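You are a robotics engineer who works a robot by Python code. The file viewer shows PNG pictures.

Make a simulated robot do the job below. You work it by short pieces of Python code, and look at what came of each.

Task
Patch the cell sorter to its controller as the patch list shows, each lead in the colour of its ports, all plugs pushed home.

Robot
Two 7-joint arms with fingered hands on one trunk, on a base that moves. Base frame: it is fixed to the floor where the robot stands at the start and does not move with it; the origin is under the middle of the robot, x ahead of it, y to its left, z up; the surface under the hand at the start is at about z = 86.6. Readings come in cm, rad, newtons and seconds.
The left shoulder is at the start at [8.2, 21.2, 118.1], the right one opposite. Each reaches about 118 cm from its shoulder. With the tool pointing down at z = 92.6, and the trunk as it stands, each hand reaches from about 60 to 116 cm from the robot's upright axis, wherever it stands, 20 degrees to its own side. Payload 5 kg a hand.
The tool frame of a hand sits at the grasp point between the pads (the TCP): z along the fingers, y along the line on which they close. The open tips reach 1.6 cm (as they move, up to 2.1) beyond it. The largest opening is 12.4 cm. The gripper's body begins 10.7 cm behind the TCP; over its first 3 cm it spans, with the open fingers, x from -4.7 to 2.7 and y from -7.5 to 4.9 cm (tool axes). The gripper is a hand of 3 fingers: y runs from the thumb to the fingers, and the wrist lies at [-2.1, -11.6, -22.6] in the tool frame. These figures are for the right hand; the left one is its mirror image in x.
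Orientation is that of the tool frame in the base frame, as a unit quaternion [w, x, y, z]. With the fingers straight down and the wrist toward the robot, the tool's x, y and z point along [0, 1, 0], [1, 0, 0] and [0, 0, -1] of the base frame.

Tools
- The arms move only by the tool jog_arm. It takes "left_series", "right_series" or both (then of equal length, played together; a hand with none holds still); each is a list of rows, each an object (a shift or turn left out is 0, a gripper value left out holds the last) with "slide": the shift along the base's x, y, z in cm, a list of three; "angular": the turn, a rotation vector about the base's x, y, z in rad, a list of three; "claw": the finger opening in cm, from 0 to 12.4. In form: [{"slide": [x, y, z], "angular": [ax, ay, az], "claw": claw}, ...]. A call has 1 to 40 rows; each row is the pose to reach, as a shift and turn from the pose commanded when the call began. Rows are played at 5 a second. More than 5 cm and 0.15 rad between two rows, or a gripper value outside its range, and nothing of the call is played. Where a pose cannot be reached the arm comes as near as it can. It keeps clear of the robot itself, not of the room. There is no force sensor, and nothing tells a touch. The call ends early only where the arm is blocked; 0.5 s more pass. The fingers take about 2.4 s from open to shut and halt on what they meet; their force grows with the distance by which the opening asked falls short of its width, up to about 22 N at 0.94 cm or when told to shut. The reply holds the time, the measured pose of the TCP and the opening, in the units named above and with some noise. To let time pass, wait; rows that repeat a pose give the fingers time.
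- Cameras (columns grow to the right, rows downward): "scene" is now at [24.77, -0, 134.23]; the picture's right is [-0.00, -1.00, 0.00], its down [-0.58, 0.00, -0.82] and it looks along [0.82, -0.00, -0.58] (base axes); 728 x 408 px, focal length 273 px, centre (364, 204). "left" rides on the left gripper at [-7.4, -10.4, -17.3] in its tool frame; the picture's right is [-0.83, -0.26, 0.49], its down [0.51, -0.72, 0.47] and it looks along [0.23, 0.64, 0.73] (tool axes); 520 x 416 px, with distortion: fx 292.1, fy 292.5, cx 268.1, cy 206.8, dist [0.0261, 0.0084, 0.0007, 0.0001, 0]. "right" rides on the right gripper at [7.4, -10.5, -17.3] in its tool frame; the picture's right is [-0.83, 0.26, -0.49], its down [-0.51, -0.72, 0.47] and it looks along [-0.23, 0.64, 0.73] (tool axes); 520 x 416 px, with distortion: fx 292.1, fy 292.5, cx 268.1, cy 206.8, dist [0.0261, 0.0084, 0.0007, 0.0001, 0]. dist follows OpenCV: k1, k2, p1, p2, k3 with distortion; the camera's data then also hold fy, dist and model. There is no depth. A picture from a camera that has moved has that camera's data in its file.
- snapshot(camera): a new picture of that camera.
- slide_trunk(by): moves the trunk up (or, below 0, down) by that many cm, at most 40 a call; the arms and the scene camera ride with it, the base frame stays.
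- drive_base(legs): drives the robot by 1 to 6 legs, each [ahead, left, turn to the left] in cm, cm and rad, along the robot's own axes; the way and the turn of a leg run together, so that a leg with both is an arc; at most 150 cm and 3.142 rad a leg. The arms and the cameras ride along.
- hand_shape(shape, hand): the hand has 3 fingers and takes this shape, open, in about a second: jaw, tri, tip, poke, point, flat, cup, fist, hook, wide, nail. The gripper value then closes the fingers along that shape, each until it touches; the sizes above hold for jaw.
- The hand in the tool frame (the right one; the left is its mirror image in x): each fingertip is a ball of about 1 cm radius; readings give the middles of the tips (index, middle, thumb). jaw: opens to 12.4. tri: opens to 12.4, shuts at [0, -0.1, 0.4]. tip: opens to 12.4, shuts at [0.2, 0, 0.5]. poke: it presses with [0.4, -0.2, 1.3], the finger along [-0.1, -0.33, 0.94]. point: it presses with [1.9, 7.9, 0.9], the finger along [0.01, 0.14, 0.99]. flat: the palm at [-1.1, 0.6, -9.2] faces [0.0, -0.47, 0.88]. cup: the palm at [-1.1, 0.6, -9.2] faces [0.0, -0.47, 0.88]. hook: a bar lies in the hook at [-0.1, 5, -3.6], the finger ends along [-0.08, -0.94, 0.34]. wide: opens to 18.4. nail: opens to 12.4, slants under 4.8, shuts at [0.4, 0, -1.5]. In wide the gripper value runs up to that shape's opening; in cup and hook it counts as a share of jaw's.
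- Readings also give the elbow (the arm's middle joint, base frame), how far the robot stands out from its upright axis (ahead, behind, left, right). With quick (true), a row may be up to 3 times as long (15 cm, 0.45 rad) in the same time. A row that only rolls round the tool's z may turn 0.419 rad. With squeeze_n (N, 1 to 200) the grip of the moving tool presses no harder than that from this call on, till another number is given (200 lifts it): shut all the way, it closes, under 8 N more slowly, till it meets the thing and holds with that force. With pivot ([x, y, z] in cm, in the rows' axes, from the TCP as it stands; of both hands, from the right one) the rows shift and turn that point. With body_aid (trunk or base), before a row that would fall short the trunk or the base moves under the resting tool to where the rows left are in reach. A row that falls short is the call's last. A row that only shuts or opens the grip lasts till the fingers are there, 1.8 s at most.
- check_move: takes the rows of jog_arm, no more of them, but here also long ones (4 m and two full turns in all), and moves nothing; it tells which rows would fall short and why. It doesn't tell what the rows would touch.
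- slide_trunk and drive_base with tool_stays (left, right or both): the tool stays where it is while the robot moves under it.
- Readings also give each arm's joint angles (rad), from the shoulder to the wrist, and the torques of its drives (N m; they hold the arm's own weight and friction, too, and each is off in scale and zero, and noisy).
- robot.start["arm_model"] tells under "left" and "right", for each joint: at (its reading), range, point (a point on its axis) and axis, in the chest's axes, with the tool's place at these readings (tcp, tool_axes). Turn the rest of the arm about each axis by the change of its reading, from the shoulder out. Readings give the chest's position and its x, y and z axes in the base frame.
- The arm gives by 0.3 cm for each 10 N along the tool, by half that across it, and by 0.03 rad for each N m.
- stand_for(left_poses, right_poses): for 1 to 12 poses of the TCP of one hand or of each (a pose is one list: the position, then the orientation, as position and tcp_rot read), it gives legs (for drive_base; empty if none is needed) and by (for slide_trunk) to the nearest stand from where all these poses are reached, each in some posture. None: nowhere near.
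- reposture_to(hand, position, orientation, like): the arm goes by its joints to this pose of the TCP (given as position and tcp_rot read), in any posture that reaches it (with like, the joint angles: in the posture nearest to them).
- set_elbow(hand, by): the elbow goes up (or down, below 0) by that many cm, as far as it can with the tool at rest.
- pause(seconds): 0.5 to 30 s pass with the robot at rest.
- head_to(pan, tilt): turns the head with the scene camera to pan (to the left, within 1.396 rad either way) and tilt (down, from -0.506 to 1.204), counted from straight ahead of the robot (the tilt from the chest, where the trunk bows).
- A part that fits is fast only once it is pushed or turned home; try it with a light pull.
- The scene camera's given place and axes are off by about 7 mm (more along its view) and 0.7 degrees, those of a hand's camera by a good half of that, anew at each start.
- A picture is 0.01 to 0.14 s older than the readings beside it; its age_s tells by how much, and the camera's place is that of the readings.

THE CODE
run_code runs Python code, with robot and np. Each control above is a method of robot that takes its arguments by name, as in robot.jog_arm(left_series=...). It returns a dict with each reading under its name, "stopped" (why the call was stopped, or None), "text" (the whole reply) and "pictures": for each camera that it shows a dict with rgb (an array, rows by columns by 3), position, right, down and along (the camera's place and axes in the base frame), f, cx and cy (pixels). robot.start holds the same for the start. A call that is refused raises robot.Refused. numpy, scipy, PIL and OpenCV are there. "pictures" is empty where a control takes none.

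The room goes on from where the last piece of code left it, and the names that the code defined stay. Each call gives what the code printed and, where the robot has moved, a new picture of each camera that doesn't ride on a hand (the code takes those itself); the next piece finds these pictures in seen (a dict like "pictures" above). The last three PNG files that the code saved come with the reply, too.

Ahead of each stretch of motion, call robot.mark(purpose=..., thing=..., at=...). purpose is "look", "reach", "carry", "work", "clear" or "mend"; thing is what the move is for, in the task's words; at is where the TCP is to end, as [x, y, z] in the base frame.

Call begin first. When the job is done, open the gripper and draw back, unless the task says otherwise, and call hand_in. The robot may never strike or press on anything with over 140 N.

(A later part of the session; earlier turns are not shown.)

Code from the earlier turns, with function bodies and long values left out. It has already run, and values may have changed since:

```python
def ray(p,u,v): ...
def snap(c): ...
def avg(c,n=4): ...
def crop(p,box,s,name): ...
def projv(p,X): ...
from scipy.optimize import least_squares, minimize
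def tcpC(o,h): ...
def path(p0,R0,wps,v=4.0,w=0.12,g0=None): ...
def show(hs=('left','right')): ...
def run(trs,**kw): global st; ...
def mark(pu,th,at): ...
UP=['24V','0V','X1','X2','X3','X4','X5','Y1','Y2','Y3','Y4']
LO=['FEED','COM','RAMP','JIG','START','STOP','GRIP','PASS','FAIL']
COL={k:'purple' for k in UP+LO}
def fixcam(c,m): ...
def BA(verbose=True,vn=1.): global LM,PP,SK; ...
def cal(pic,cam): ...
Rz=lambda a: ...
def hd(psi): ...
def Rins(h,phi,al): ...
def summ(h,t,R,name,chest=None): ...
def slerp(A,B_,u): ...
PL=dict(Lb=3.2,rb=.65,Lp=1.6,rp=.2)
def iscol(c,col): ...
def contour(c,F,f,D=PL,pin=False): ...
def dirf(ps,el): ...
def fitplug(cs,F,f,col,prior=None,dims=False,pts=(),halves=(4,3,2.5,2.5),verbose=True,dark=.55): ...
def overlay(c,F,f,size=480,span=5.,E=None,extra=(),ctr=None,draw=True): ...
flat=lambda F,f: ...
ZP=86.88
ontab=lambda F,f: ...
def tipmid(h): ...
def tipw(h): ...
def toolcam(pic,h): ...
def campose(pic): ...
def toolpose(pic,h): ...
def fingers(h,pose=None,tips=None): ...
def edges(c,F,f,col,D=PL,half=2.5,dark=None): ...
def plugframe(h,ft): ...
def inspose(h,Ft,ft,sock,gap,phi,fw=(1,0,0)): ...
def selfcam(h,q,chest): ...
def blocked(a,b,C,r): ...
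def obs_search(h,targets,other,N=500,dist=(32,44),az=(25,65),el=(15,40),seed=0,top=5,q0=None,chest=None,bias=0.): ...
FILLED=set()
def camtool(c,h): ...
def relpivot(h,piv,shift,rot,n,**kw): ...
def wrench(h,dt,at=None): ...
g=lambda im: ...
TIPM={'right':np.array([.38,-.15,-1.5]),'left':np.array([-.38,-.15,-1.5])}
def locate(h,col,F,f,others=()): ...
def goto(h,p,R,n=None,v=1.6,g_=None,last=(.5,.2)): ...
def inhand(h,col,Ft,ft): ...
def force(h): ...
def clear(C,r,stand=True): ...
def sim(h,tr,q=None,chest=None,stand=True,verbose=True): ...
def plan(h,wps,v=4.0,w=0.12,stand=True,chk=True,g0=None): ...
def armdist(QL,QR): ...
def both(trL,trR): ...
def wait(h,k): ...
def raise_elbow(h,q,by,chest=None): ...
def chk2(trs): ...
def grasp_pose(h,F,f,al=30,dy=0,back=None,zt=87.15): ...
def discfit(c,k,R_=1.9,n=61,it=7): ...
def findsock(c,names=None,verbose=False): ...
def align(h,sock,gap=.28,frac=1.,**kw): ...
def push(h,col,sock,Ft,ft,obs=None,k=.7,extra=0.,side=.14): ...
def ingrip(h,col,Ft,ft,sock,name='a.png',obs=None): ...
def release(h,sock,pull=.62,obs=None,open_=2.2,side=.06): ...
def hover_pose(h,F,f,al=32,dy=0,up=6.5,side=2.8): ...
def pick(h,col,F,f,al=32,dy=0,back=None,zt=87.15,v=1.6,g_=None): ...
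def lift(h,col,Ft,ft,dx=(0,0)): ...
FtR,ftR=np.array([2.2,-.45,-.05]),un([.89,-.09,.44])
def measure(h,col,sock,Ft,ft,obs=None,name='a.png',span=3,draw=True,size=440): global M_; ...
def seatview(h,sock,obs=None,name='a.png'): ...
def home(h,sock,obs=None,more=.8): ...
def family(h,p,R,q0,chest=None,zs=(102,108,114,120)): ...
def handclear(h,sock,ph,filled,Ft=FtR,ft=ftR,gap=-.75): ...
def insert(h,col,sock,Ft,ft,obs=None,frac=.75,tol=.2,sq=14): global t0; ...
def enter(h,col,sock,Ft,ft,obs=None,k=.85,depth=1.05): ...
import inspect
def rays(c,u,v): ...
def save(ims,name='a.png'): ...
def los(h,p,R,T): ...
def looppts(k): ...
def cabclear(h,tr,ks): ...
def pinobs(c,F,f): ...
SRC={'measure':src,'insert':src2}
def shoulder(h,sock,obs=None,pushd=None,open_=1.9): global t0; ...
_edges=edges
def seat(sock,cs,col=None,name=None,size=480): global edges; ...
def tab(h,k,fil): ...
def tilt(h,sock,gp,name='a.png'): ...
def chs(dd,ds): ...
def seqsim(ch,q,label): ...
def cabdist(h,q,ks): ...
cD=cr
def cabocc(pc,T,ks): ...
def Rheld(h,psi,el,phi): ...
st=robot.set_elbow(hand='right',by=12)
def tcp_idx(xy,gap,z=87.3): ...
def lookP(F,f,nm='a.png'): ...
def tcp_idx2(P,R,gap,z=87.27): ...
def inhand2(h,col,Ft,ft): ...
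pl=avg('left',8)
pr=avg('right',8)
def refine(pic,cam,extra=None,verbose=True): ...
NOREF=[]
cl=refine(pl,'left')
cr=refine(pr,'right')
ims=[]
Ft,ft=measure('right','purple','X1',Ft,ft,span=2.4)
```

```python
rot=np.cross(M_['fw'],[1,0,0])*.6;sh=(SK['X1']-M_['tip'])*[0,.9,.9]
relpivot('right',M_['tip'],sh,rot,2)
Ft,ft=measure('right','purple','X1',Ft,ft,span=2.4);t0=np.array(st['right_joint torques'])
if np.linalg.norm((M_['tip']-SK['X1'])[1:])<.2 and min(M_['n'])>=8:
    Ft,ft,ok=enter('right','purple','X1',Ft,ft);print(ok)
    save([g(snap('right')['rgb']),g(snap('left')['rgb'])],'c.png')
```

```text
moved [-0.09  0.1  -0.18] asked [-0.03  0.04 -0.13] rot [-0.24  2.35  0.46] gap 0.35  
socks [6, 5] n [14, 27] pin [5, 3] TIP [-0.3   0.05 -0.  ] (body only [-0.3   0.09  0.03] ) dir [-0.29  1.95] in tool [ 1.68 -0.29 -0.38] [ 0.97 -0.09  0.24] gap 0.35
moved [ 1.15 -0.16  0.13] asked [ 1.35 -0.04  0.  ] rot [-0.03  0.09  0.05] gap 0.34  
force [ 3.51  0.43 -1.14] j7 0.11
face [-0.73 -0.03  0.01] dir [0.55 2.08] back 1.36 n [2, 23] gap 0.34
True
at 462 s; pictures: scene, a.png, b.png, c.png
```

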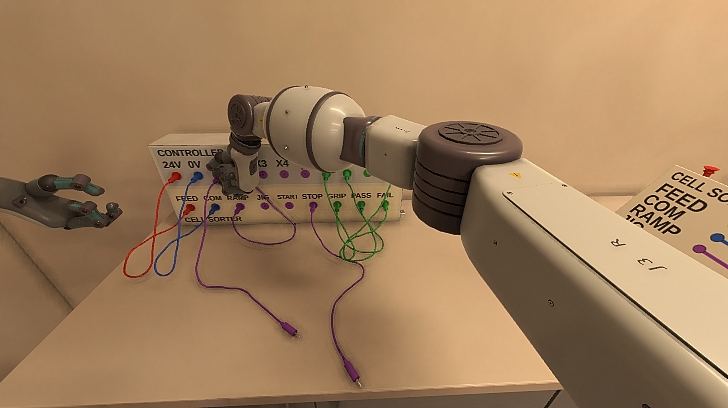

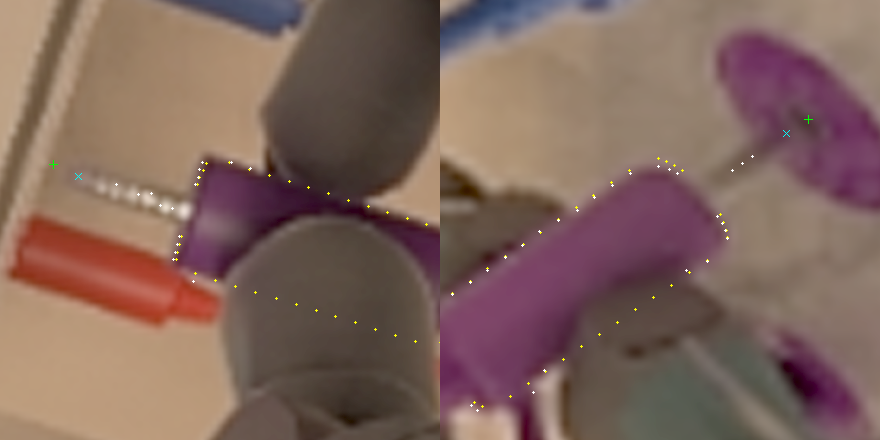

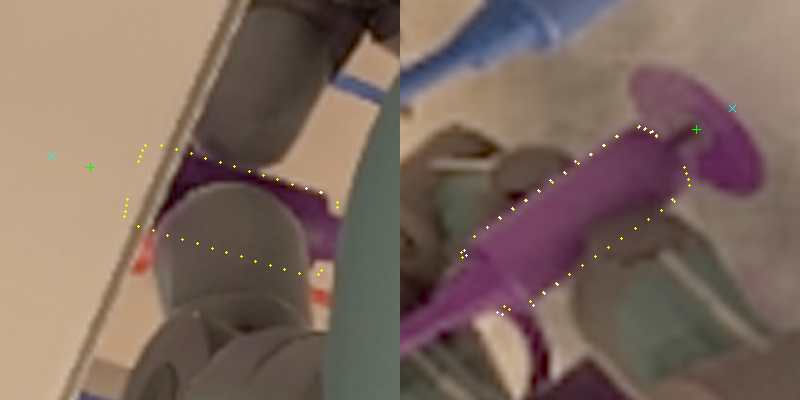

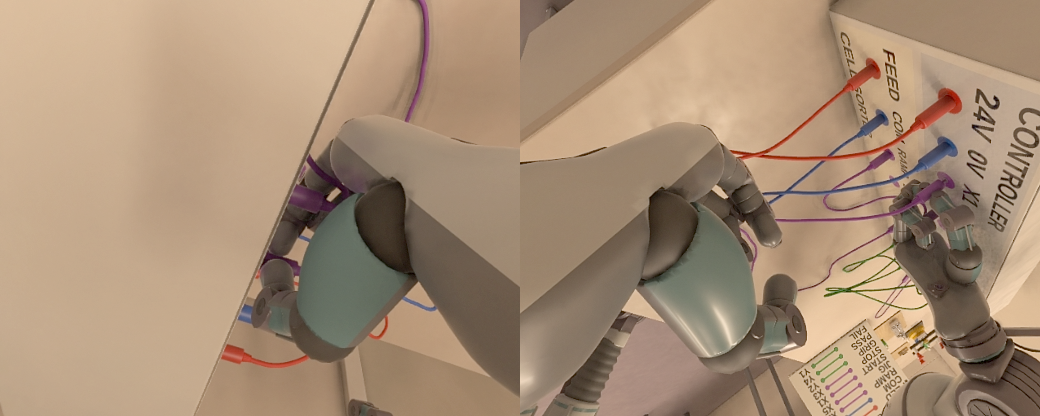

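```python
pc=avg('right',3);p0,R0=camtool(refine(pc,'right'),'right');p1,R1=camtool(cal(pc,'right'),'right');print(p0-p1)
print(SK['X1']-[4.13,0,0]-(p0+R0@(TIPM['right']+[0,0,.2])))
if np.linalg.norm(p0-p1)<.25: shoulder('right','X1')
```

```text
right [] {'X2': 6, '0V': 6, '24V': 6} shift [-0.   -0.01 -0.04] [0.01 0.   0.  ]
[-0.   -0.01 -0.04]
[-2.09  0.54 -0.03]
gap 2.22 [[0.41, 2.13, -1.52], [-1.29, -0.45, -5.75], [0.21, -2.09, -1.61]] None
regrip shift [-2.26  0.6   0.04]
moved [-2.17  0.66  0.16] asked [-2.26  0.6   0.04] rot [ 0.04 -0.03  0.3 ] gap 1.59  
gap 0.24 [[0.65, 1.03, -1.54], [-1.31, -0.43, -6.01], [0.34, -1.22, -1.66]] None
moved [0.88 0.1  0.  ] asked [ 1.53 -0.1   0.  ] rot [-0.21  0.23 -0.31] gap 0.0  
force [21.09  6.84  1.78] j7 -0.10
at 467 s; pictures: scene, c.png
```

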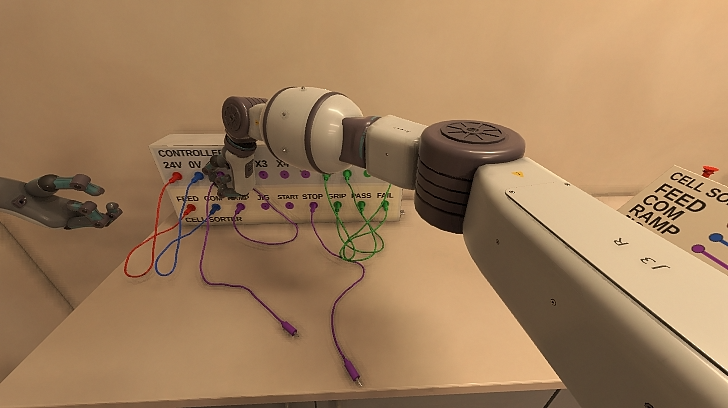

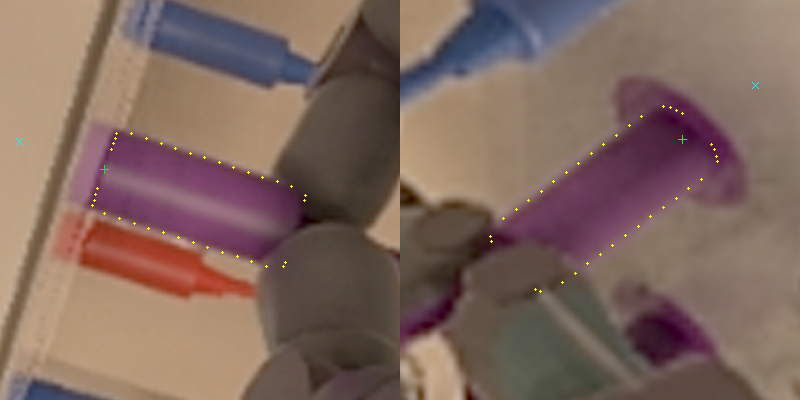

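```python
save(release('right','X1',pull=.8,side=.1))
cs_=[refine(avg(k,4),k) for k in('right','left')]
save(seat('X2',cs_[:1],size=400)+seat('0V',cs_,size=400),'b.png')
save([g(c['rgb']) for c in cs_],'c.png')
```

```text
moved [-0.06 -0.01 -0.01] asked [-0.8  0.1  0. ] rot [ 0.19 -0.05 -0.2 ] gap 0.0  
force [4.25 0.33 1.42] j7 -0.04
gap 2.62 [[0.31, 2.47, -1.37], [-1.27, -0.43, -5.67], [0.37, -2.25, -1.55]] None
X1 gap -0.00 rear edge pts 6
right [] {'X1': 14, 'X2': 14, '0V': 14, 'FEED': 14, '24V': 14, 'COM': 14, 'RAMP': 14} shift [-0.   -0.11 -0.03] [-0.01  0.01  0.01]
left [] {'X1': 14, '0V': 12, 'FEED': 14, '24V': 12, 'COM': 14} shift [ 0.    0.07 -0.09] [-0.03  0.02 -0.04]
X2 gap 0.05 rear edge pts 4
0V gap 0.01 rear edge pts 8
at 469 s; pictures: scene, a.png, b.png, c.png
```

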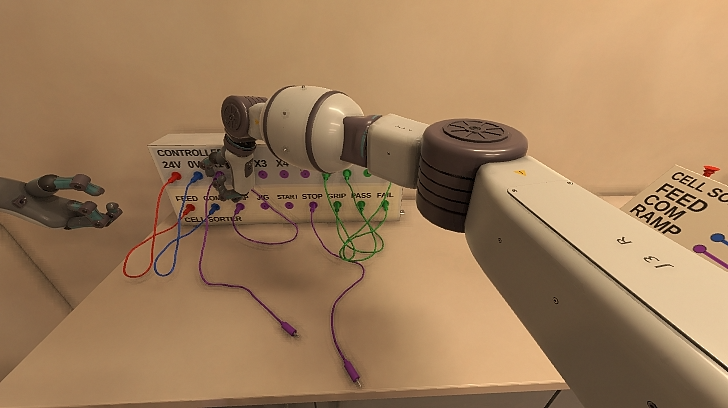

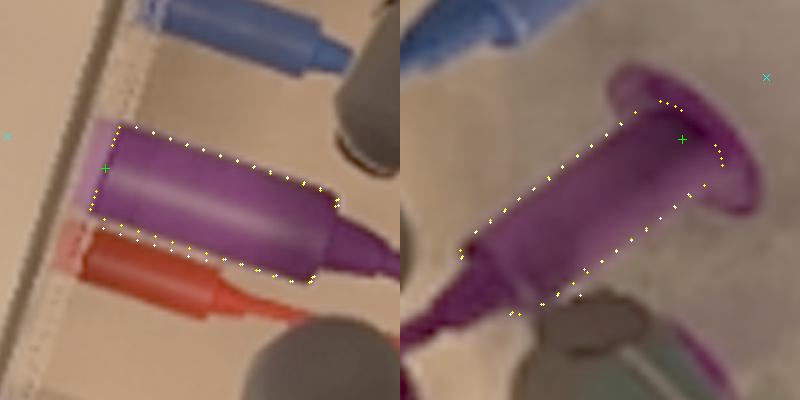

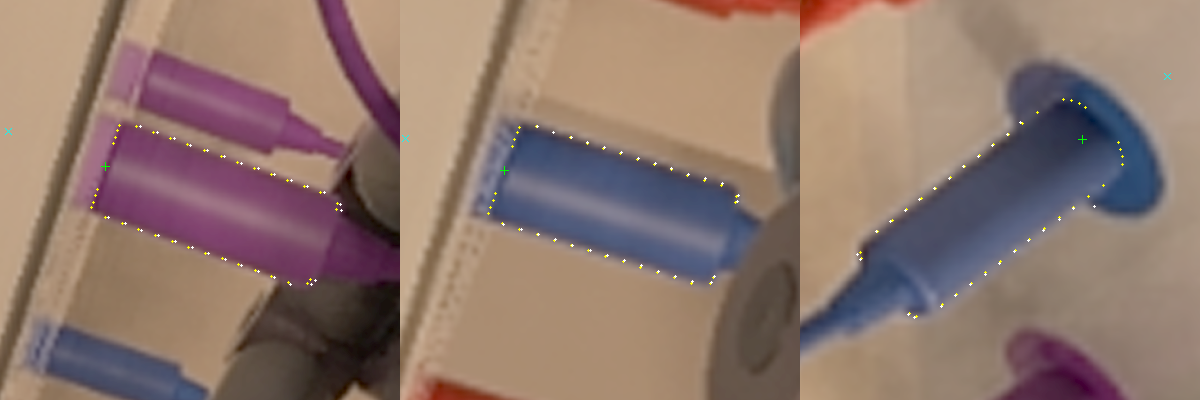

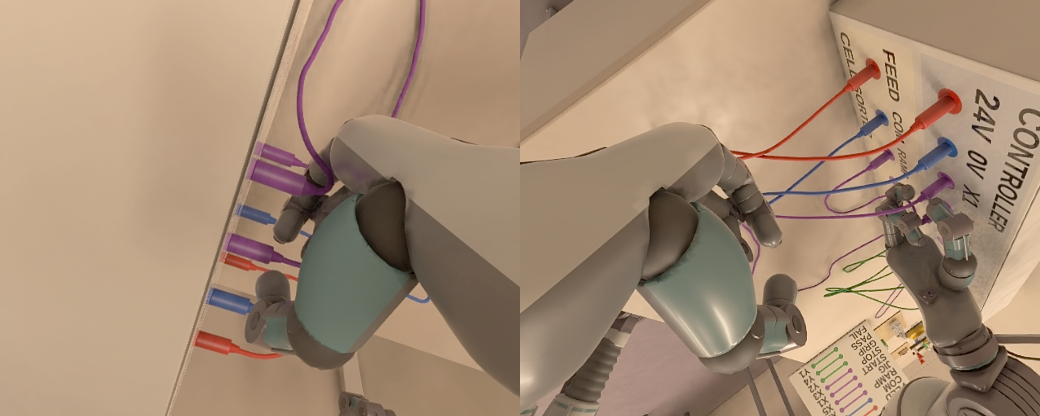

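```python
FD,fD=fitplug([cD],np.array([49.6,66.,ZP]),hd(45),'purple',prior=ontab,halves=(6,5,4,3,2.5))
save([g(overlay(cD,FD,fD,span=7))],'a.png')
hov,Rr=hover_pose('right',FD,fD);pG,RG=grasp_pose('right',FD,fD,al=32)
p_,R_=tcpC(st,'right')
trR=plan('right',[(p_+[-4,0,.3]-.7*R_[:,2],R_,3.2),(p_+[-9,0,3]-5*R_[:,2],slerp(R_,Rr,.08),3.2),(np.array([29.,118,112]),slerp(R_,Rr,.3),2.4),(np.array([30.,88,110]),slerp(R_,Rr,.7),2.4),(hov+[-3,3,5],Rr,2.4),(hov,Rr,2.4)],v=4.5)
Q1=sim('right',trR,verbose=False)[0]
tr2=path(hov,Rr,[(pG,RG),(pG+[0,0,4],RG)],2,.1,g0=2.4);Q2=sim('right',tr2,q=Q1[-1])[0]
pi_,Ri=inspose('right',FtR,ftR,SK['JIG'],0.,48)
tr3=path(pG+[0,0,4],RG,[(np.array([38.,72,102]),slerp(RG,Ri,.2)),(np.array([22.,92,108]),slerp(RG,Ri,.6)),(np.array([20.,112,106]),slerp(RG,Ri,.9)),(np.array([27.,126,100]),Ri),(pi_,Ri)],4,.12,g0=0)
Q3=sim('right',tr3,q=Q2[-1])[0]
print(handclear('right','JIG',48,FILLED))
```

```text
F [49.68 66.22 86.88] psi 44.2 el -0.1 sd [0.04 0.04 0.02] [1.76 0.57] n [33] off [0.37] rms 0.55 
right rows 24 err 0.000 lim 0.34 q [ 2.32  0.95 -2.04  1.6  -2.25  0.77 -1.14] elbow [ -9.  46. 123.] {'panel': (4.0, 0, 'tIP'), 'stand': (5.3, 23, 'elb'), 'plugs': (1.3, 0, 'iPIP')}
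  check: every row is in reach
right rows 8 err 0.000 lim 0.51 q [ 2.28  0.92 -2.05  1.5  -2.24  0.7  -1.17] elbow [ -8.  47. 122.] {'table': (0.6, 4, 'tIP'), 'stand': (3.8, 3, 'elb')}
right rows 26 err 0.000 lim 0.31 q [ 2.18 -0.04 -1.79  1.1  -1.64  1.17 -0.05] elbow [ 10.  88. 121.] {'table': (3.3, 25, 'iDIP'), 'panel': (2.3, 25, 'cam'), 'stand': (5.0, 0, 'elb'), 'plugs': (3.8, 24, 'tIP')}
48: 3.9 tMCP / cable 3.7 tMCP
at 469 s; pictures: scene, a.png
```

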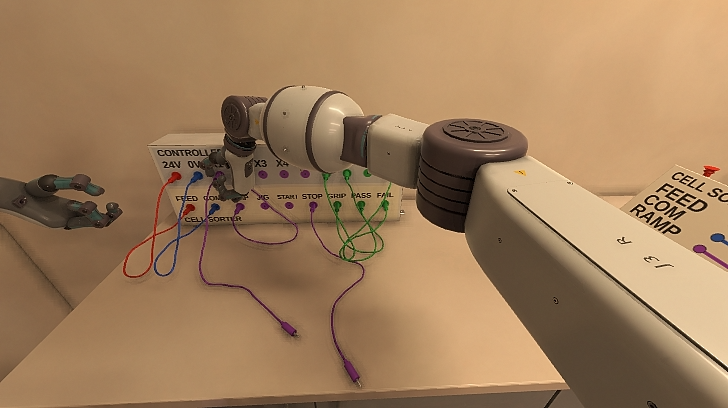

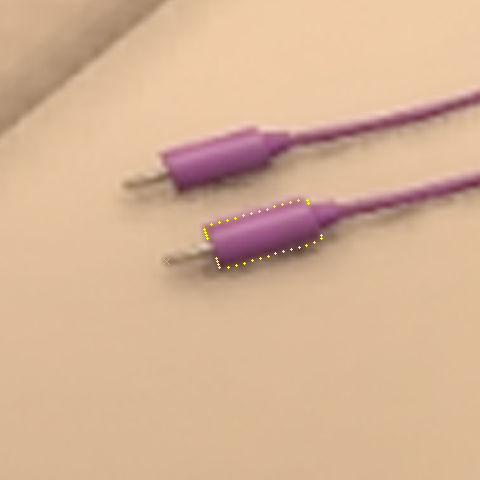

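```python
t1=path(p_,R_,[(p_+[-4,0,.3]-.7*R_[:,2],R_,3.2),(p_+[-9,0,3]-5*R_[:,2],slerp(R_,Rr,.08),3.2),(np.array([29.,122,111]),slerp(R_,Rr,.25),2.4)],3.5,.12,g0=2.2)
run({'right':t1})
cl=cal(avg('left',2),'left'); cr=cal(avg('right',2),'right')
save([g(cr['rgb']),g(cl['rgb'])],'b.png')
```

```text
right miss [-0.13 -0.09  0.18] rot [0.38 0.29 0.28]
right p [ 28.87 121.91 111.18] z [ 0.21  0.84 -0.51] x [ 0.96 -0.09  0.25] gap 2.51 q [ 2.44  0.38 -1.69  1.75 -1.46  1.12 -0.18] elb [  5.16  67.48 132.55]
at 471 s; pictures: scene, b.png
```

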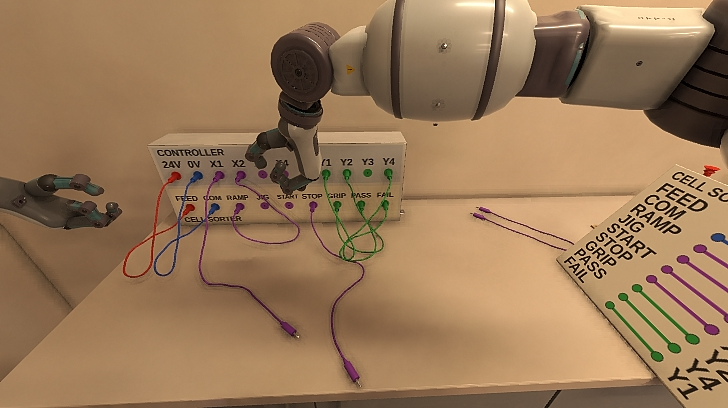

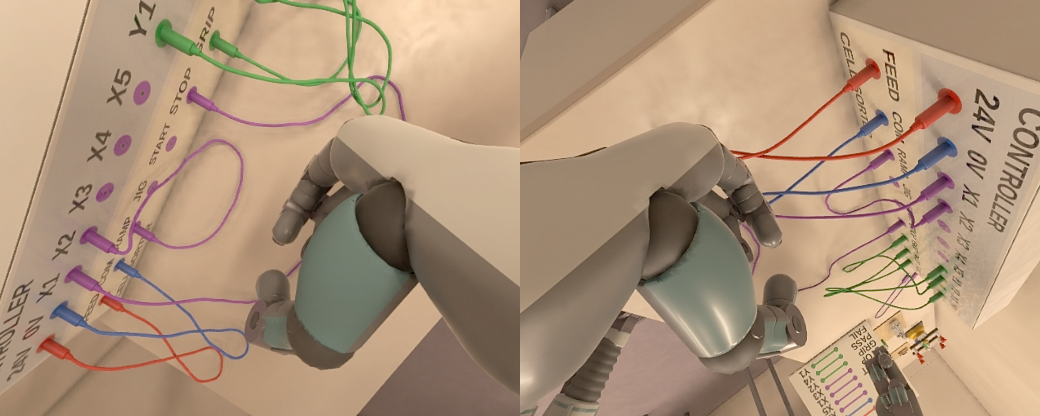

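```python
cs=cal(avg('scene',8),'scene');cr=refine(avg('right',6),'right');cl=refine(avg('left',6),'left')
crop(cs,(215,160,325,260),9,'a.png');crop(cr,(70,110,270,280),5,'b.png');crop(cl,(290,140,440,240),7,'c.png')
```

```text
right ['X3', 'X4', 'X5', 'START'] {'X1': 14, 'X2': 14, '0V': 14, 'GRIP': 14, '24V': 14, 'STOP': 14, 'Y1': 12} shift [-0.07 -0.12 -0.14] [ 0.02  0.07 -0.05]
left ['X4', 'X5'] {'X1': 14, 'X2': 14, '0V': 12, 'FEED': 14, '24V': 12, 'COM': 14} shift [-0.01  0.06 -0.09] [-0.05  0.   -0.04]
at 471 s; pictures: a.png, b.png, c.png
```

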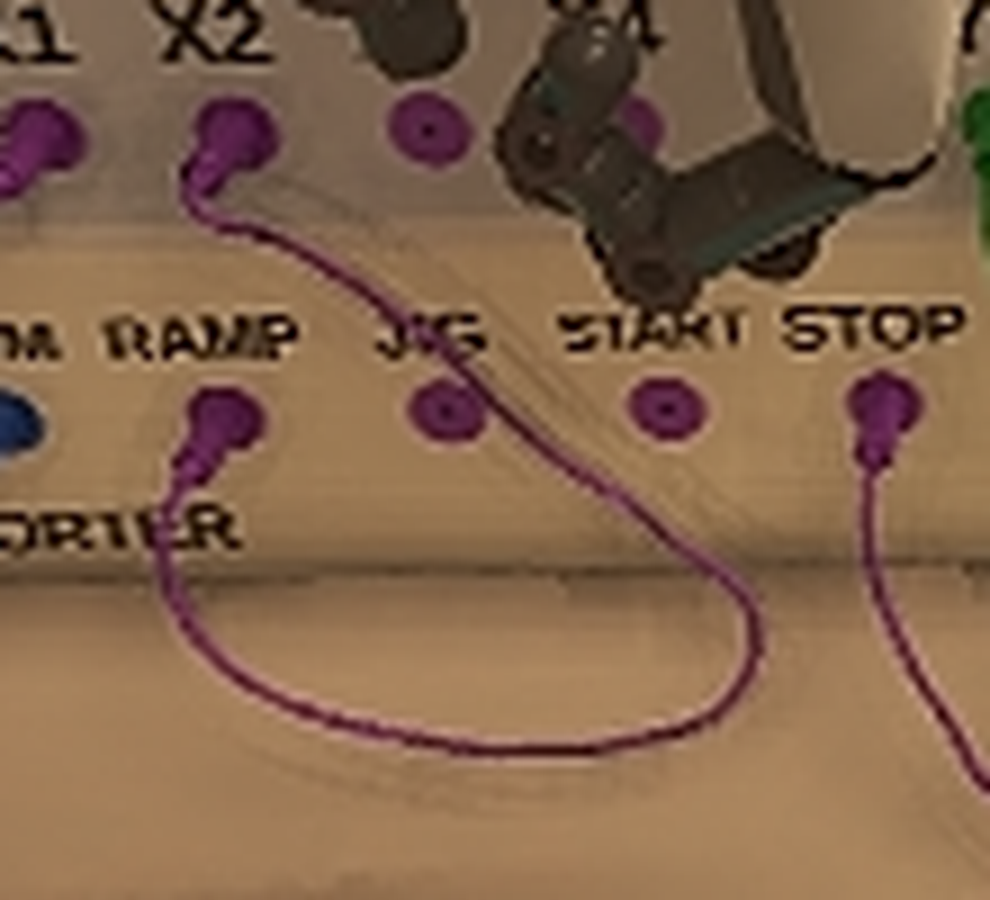

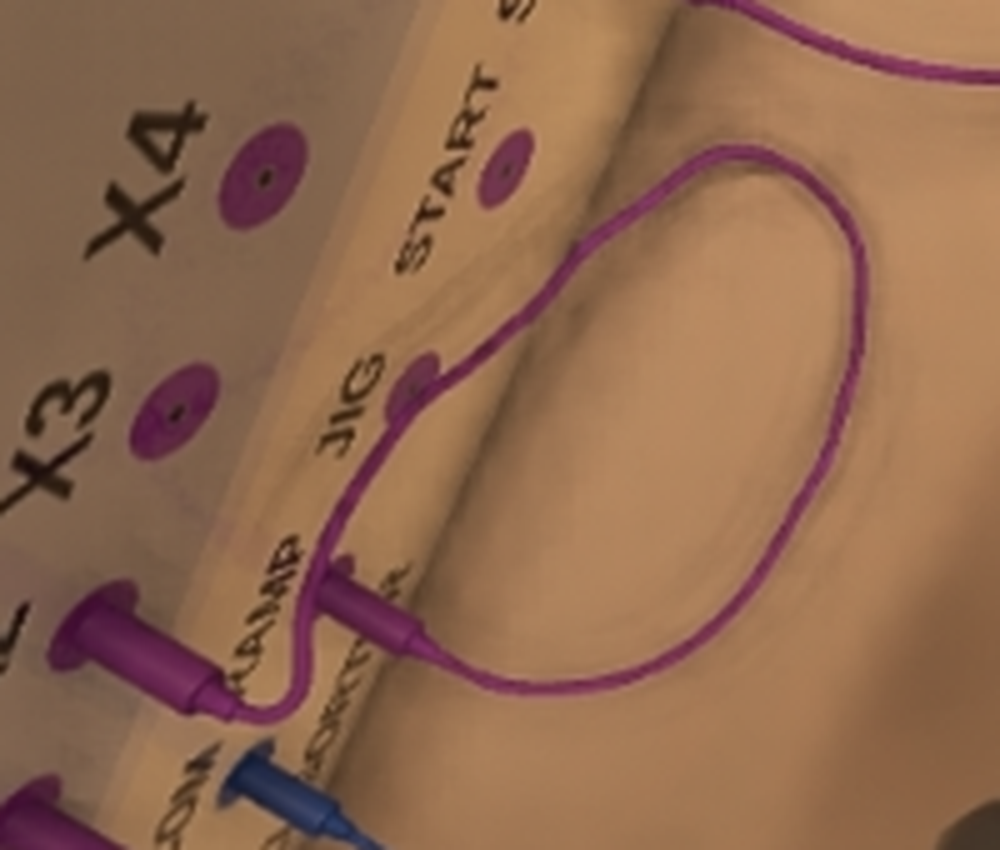

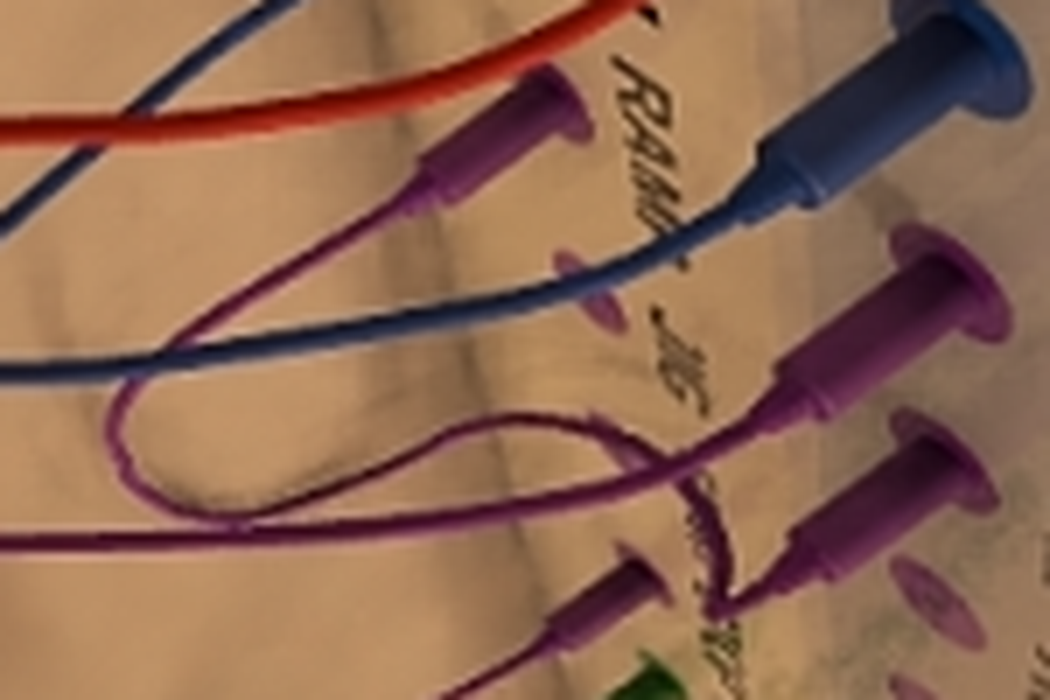

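```python
def curve3d(c1,P1,c2,P2,skip=1.):
    """monotone matching of two traced polylines by ray distance"""
    def dens(P,n):
        P=np.array(P,float);s=np.r_[0,np.cumsum(np.linalg.norm(np.diff(P,axis=0),axis=1))];u=np.linspace(0,s[-1],n);return np.c_[np.interp(u,s,P[:,0]),np.interp(u,s,P[:,1])]
    A=dens(P1,60);B=dens(P2,240)
    ra=[ray(c1,*a) for a in A];rb=[ray(c2,*b) for b in B]
    D=np.zeros((60,240));X=np.zeros((60,240,3))
    for i,(o1,d1) in enumerate(ra):
        for j,(o2,d2) in enumerate(rb):
            n=np.cross(d1,d2);t=np.linalg.solve(np.stack([d1,-d2,n],1),o2-o1);D[i,j]=abs(t[2])*np.linalg.norm(n);X[i,j]=o1+t[0]*d1
    Cc=np.full((60,240),1e9);Cc[0,:8]=D[0,:8]**2;bk=np.zeros((60,240),int)
    for i in range(1,60):
        for j in range(240):
            k=np.arange(max(0,j-16),j+1);v=Cc[i-1,k]+.02*np.linalg.norm(X[i,j]-X[i-1,k],axis=1)**2;m=v.argmin();Cc[i,j]=v[m]+D[i,j]**2;bk[i,j]=k[m]
    j=232+Cc[-1,232:].argmin();out=[]
    for i in range(59,-1,-1):out.append(np.r_[X[i,j],D[i,j]]);j=bk[i,j]
    return np.array(out[::-1])
Pr=np.array([(232,708),(262,716),(298,695),(305,620),(335,520),(400,420),(480,358),(530,315),(580,250),(660,195),(735,152),(800,175),(855,240),(862,320),(830,450),(760,580),(690,645),(600,686),(520,687),(465,668),(432,648)])/5+[70,110]-.5
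Ps=np.array([(195,190),(195,210),(220,228),(290,245),(380,302),(460,365),(540,440),(620,495),(700,560),(750,605),(757,660),(715,720),(620,745),(500,752),(380,735),(270,698),(200,645),(165,570),(168,515),(185,482)])/9+[215,160]-.5
LP=curve3d(cr,Pr,cs,Ps)
print(LP[::3].round(1)); print('len',np.linalg.norm(np.diff(LP[:,:3],axis=0),axis=1).sum())
```

```text
[[ 44.1 134.3 102.5   0. ]
 [ 43.3 133.5 101.6   0. ]
 [ 44.3 132.1 100.5   0. ]
 [ 45.4 131.   98.6   0.1]
 [ 45.9 129.7  96.7   0. ]
 [ 45.9 128.2  95.    0. ]
 [ 45.5 126.6  93.1   0.1]
 [ 45.6 124.7  91.2   0.1]
 [ 45.1 122.8  89.5   0. ]
 [ 44.2 120.9  87.9   0.1]
 [ 42.3 120.   87.1   0.1]
 [ 40.1 120.8  86.    0. ]
 [ 38.4 122.7  86.6   0. ]
 [ 37.6 125.3  86.9   0.1]
 [ 37.1 127.8  87.5   0. ]
 [ 37.  130.4  88.3   0.1]
 [ 37.5 132.8  89.1   0.1]
 [ 38.6 135.   90.    0.1]
 [ 40.2 136.3  91.3   0. ]
 [ 42.5 137.   92.    0.1]]
len 49.56258486724153
at 471 s; pictures: none, as the robot has not moved
```

```python
import inspect
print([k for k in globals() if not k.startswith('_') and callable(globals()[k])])
print(list(SRC.keys()))
cS=cal(avg('scene'),'scene')
cL=cal(avg('left'),'left'); cR=cal(avg('right'),'right')
crop(cS,(180,60,560,400),3,'a.png')
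crop(cL,(0,0,520,416),2,'b.png')
crop(cR,(0,0,520,416),2,'c.png')
show(['left','right'])
```

```text
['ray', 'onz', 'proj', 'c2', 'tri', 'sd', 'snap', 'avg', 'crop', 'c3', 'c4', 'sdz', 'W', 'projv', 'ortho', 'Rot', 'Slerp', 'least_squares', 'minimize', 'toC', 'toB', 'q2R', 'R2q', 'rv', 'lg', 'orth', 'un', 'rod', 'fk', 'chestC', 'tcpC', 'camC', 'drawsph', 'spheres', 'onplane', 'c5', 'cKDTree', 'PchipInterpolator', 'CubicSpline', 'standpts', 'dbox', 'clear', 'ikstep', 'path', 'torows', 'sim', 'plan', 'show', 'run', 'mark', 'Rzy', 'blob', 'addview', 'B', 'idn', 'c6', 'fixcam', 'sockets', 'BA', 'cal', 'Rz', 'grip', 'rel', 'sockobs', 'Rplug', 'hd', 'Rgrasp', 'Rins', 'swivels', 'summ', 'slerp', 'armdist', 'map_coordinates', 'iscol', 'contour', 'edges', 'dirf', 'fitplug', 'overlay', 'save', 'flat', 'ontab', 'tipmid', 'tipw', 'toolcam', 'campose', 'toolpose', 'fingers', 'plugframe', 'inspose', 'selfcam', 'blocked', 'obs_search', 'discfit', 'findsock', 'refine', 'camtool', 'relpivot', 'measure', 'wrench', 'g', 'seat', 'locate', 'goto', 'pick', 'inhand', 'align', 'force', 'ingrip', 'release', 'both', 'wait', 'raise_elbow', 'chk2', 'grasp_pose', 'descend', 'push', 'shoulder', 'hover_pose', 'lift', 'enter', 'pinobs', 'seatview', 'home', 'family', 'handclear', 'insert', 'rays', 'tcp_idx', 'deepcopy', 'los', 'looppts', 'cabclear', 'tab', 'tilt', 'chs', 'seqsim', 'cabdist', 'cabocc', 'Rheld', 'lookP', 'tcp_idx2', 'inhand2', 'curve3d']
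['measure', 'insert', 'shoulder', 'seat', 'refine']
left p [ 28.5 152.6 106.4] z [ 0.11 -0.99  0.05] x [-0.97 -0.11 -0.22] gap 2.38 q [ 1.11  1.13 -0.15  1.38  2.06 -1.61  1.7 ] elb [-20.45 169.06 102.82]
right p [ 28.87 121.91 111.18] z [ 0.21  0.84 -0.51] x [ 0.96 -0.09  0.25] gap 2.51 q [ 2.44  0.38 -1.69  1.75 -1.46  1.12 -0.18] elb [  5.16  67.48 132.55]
at 471 s; pictures: a.png, b.png, c.png
```

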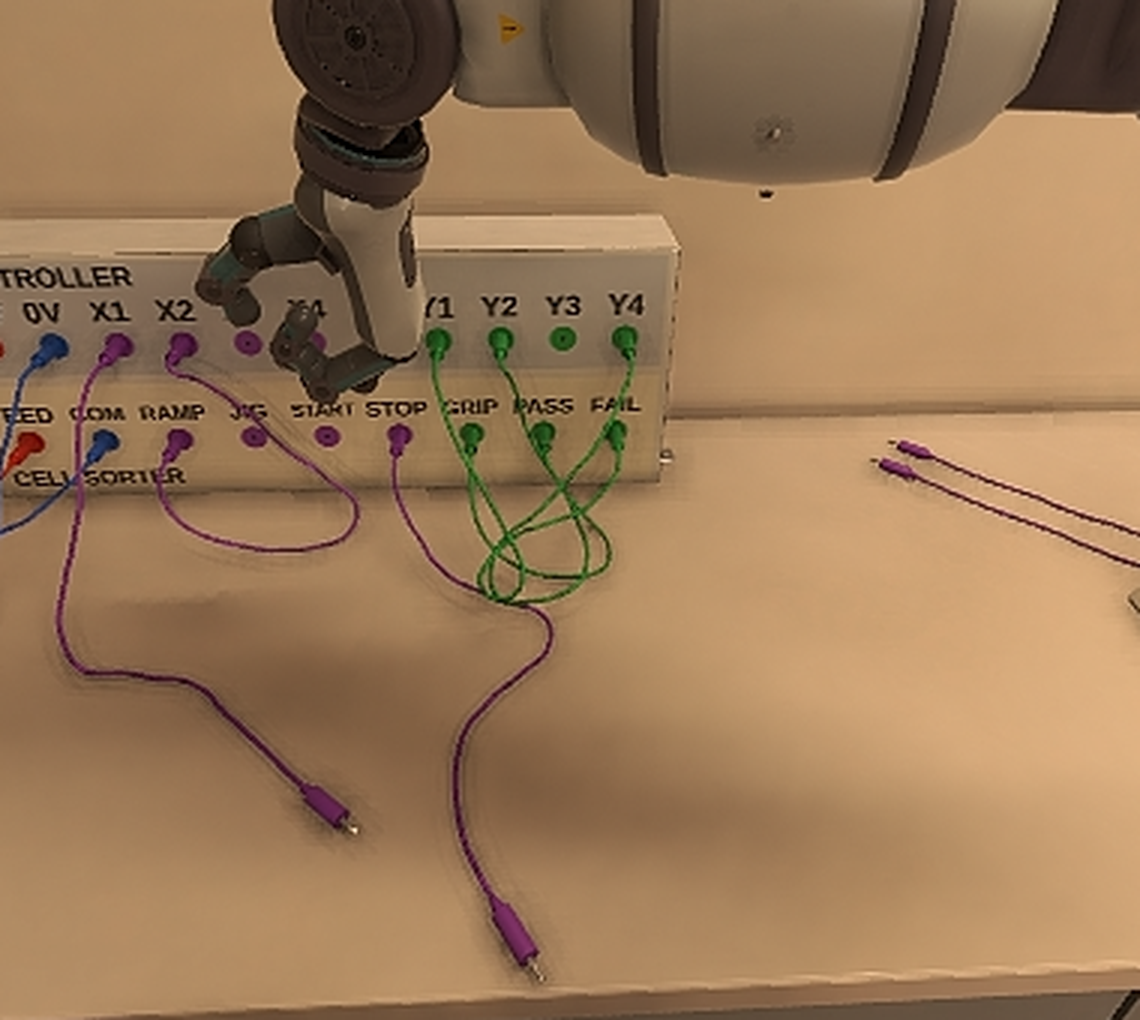

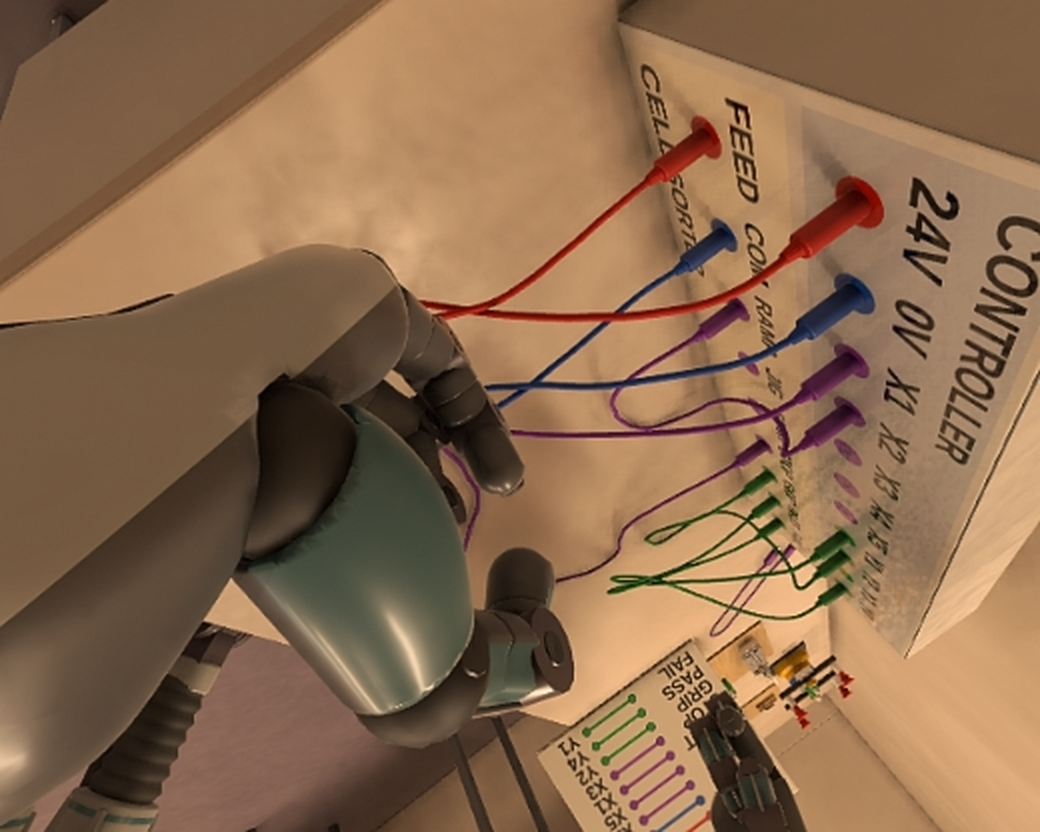

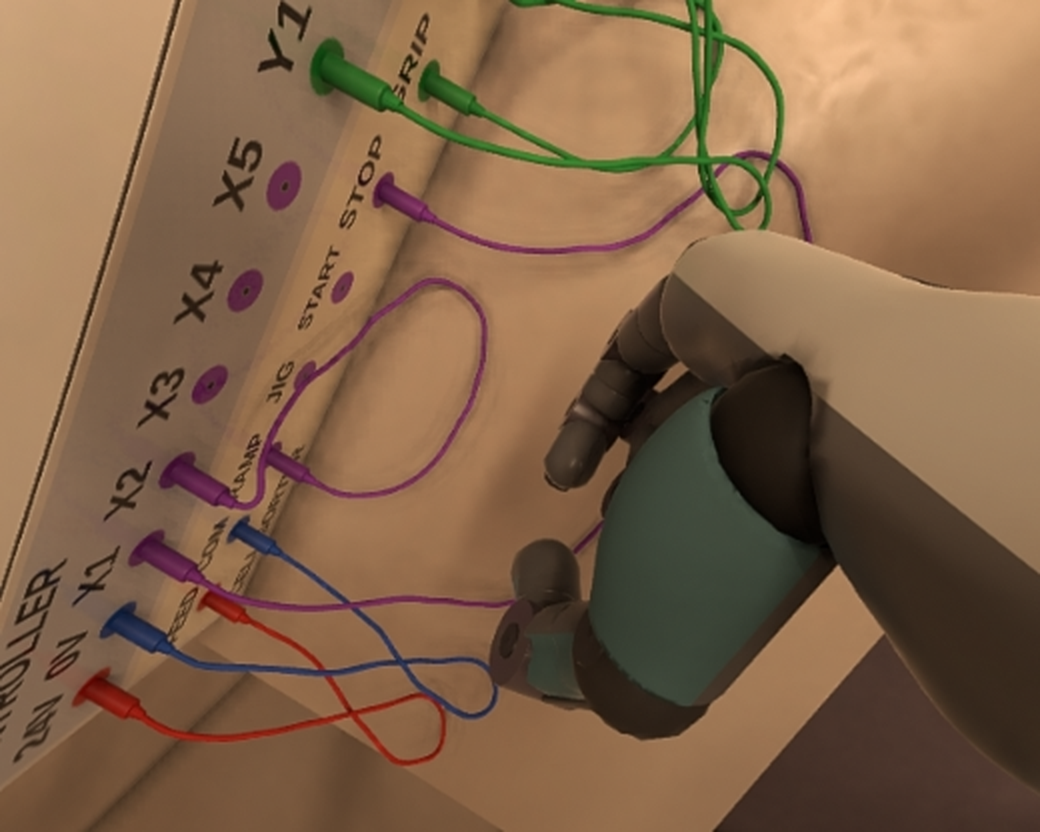

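```python
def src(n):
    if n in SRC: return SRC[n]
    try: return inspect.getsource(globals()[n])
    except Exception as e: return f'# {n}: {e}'
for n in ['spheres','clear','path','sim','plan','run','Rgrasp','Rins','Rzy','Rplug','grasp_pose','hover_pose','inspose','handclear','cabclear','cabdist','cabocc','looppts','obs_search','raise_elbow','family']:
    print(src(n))
```

```text
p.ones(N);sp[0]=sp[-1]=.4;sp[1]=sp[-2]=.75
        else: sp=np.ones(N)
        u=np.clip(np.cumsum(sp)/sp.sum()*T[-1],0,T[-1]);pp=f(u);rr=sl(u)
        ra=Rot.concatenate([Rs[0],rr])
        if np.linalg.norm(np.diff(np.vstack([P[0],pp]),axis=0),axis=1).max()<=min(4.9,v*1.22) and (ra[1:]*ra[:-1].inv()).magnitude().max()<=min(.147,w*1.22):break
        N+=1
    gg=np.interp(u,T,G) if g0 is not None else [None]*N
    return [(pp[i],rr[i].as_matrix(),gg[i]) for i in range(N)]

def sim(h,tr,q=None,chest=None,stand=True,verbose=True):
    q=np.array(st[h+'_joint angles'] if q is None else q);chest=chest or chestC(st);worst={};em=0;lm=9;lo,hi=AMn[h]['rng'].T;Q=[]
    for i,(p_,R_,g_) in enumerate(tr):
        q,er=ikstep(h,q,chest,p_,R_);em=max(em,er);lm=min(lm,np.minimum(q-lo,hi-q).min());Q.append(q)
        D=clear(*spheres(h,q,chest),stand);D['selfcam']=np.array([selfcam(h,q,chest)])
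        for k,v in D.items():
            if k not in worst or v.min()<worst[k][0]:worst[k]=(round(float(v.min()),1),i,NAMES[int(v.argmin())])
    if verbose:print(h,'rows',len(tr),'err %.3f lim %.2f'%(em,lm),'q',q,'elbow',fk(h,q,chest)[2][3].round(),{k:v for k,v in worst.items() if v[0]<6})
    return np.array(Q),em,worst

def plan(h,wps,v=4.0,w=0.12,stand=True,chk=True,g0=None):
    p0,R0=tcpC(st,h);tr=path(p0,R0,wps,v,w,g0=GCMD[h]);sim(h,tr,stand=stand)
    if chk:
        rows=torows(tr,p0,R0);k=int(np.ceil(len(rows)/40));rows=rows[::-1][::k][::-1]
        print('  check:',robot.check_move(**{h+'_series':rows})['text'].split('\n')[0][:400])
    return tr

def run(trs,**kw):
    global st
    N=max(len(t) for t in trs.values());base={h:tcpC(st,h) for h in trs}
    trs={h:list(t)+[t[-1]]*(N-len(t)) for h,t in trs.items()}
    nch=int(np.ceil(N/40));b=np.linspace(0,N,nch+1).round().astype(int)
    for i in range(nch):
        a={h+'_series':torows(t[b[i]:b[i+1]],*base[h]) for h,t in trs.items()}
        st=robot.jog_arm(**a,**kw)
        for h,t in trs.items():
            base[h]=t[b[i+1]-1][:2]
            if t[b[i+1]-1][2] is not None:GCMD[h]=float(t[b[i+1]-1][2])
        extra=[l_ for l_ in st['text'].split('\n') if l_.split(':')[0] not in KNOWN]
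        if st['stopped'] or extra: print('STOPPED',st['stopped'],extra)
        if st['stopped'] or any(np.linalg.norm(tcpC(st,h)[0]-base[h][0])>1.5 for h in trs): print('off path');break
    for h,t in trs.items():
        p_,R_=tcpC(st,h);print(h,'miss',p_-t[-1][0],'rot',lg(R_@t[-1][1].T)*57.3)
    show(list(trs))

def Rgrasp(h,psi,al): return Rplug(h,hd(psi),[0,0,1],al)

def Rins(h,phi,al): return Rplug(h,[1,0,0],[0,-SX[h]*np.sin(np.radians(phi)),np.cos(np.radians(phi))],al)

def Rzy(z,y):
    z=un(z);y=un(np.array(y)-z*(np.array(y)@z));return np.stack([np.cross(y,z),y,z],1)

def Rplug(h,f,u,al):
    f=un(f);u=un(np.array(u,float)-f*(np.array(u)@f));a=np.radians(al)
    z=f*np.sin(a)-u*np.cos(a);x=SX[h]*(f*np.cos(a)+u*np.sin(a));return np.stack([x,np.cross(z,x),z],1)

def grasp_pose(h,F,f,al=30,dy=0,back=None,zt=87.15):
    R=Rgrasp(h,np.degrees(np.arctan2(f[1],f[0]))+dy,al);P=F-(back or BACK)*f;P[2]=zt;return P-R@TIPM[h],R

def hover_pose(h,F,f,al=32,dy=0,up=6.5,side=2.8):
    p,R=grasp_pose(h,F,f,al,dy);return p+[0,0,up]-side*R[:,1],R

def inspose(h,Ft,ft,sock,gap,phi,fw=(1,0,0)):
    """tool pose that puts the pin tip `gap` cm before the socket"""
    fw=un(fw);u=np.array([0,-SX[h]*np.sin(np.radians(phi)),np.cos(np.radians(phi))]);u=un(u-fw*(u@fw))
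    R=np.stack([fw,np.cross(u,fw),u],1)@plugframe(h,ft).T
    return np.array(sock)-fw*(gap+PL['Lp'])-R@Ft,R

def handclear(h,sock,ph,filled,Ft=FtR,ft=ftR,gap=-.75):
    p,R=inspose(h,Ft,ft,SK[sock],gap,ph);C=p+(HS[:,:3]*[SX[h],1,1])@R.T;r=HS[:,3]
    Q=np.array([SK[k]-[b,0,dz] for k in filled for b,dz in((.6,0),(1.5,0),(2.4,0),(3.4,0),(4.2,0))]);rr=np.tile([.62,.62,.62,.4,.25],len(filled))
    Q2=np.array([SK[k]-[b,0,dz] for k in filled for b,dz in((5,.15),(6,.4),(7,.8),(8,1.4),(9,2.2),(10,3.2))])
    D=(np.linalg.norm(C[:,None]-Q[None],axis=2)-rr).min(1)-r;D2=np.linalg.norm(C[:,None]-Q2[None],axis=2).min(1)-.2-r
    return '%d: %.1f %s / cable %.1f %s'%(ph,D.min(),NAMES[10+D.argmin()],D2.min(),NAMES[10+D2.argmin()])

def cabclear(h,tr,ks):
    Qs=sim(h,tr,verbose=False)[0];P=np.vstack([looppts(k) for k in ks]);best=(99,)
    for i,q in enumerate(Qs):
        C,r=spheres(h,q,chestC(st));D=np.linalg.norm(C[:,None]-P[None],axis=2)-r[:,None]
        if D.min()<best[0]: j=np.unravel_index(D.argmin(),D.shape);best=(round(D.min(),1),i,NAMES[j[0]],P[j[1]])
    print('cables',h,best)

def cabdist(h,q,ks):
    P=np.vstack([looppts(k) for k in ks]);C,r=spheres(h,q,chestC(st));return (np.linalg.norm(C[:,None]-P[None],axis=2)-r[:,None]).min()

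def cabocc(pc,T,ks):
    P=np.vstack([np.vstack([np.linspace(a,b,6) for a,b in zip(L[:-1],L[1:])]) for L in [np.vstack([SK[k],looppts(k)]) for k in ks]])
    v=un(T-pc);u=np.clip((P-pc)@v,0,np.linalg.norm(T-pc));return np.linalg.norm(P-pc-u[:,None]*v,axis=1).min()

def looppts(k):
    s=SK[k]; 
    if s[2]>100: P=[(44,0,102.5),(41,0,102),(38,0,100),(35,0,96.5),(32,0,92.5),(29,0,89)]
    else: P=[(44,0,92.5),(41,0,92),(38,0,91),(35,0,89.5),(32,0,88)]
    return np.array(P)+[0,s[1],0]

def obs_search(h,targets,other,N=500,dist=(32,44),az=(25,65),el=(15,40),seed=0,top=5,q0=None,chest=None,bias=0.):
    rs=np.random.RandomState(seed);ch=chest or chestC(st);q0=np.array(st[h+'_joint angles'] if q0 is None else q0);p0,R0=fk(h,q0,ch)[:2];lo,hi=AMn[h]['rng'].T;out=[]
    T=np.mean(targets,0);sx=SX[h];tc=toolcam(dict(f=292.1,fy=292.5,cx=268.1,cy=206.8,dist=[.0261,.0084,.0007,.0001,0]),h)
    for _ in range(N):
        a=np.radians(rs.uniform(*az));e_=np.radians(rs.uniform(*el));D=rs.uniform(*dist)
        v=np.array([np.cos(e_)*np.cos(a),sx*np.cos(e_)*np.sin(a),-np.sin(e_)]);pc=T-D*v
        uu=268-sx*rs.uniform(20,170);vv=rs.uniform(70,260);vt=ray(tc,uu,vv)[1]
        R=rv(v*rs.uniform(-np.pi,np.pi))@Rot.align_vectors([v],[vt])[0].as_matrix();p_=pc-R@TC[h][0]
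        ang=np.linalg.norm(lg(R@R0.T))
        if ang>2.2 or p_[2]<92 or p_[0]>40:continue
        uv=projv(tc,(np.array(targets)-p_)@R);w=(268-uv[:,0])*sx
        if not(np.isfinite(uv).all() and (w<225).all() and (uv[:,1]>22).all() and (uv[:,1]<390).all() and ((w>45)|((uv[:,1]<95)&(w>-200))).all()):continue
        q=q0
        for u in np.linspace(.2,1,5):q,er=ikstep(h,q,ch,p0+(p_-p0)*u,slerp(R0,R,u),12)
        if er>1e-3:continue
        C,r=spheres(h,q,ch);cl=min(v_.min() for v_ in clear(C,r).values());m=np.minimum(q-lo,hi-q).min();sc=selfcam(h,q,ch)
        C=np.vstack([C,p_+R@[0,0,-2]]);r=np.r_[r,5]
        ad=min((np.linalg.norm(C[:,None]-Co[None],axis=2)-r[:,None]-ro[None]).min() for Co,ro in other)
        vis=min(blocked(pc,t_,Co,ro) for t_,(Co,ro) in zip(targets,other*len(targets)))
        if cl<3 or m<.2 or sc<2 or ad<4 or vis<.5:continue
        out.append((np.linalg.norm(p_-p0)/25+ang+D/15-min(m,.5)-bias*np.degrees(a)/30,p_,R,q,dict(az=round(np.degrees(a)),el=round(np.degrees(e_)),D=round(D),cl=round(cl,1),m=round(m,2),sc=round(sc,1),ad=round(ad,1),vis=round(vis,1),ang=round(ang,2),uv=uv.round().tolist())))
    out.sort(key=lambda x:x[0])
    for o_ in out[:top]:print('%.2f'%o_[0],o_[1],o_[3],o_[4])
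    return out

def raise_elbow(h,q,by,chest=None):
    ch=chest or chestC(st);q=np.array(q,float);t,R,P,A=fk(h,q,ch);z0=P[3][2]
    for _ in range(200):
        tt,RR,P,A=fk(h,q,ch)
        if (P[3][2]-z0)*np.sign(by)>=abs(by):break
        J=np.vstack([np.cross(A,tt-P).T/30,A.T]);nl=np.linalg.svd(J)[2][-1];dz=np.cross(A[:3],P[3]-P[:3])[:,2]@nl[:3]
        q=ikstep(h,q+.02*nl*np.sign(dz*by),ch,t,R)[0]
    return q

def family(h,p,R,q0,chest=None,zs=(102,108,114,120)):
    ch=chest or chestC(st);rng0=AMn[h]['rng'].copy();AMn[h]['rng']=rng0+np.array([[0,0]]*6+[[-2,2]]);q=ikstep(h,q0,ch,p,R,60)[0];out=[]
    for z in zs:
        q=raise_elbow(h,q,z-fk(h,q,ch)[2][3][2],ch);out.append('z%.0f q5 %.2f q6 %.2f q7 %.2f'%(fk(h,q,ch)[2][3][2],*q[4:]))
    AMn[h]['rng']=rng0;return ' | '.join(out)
at 471 s; pictures: none, as the robot has not moved
```

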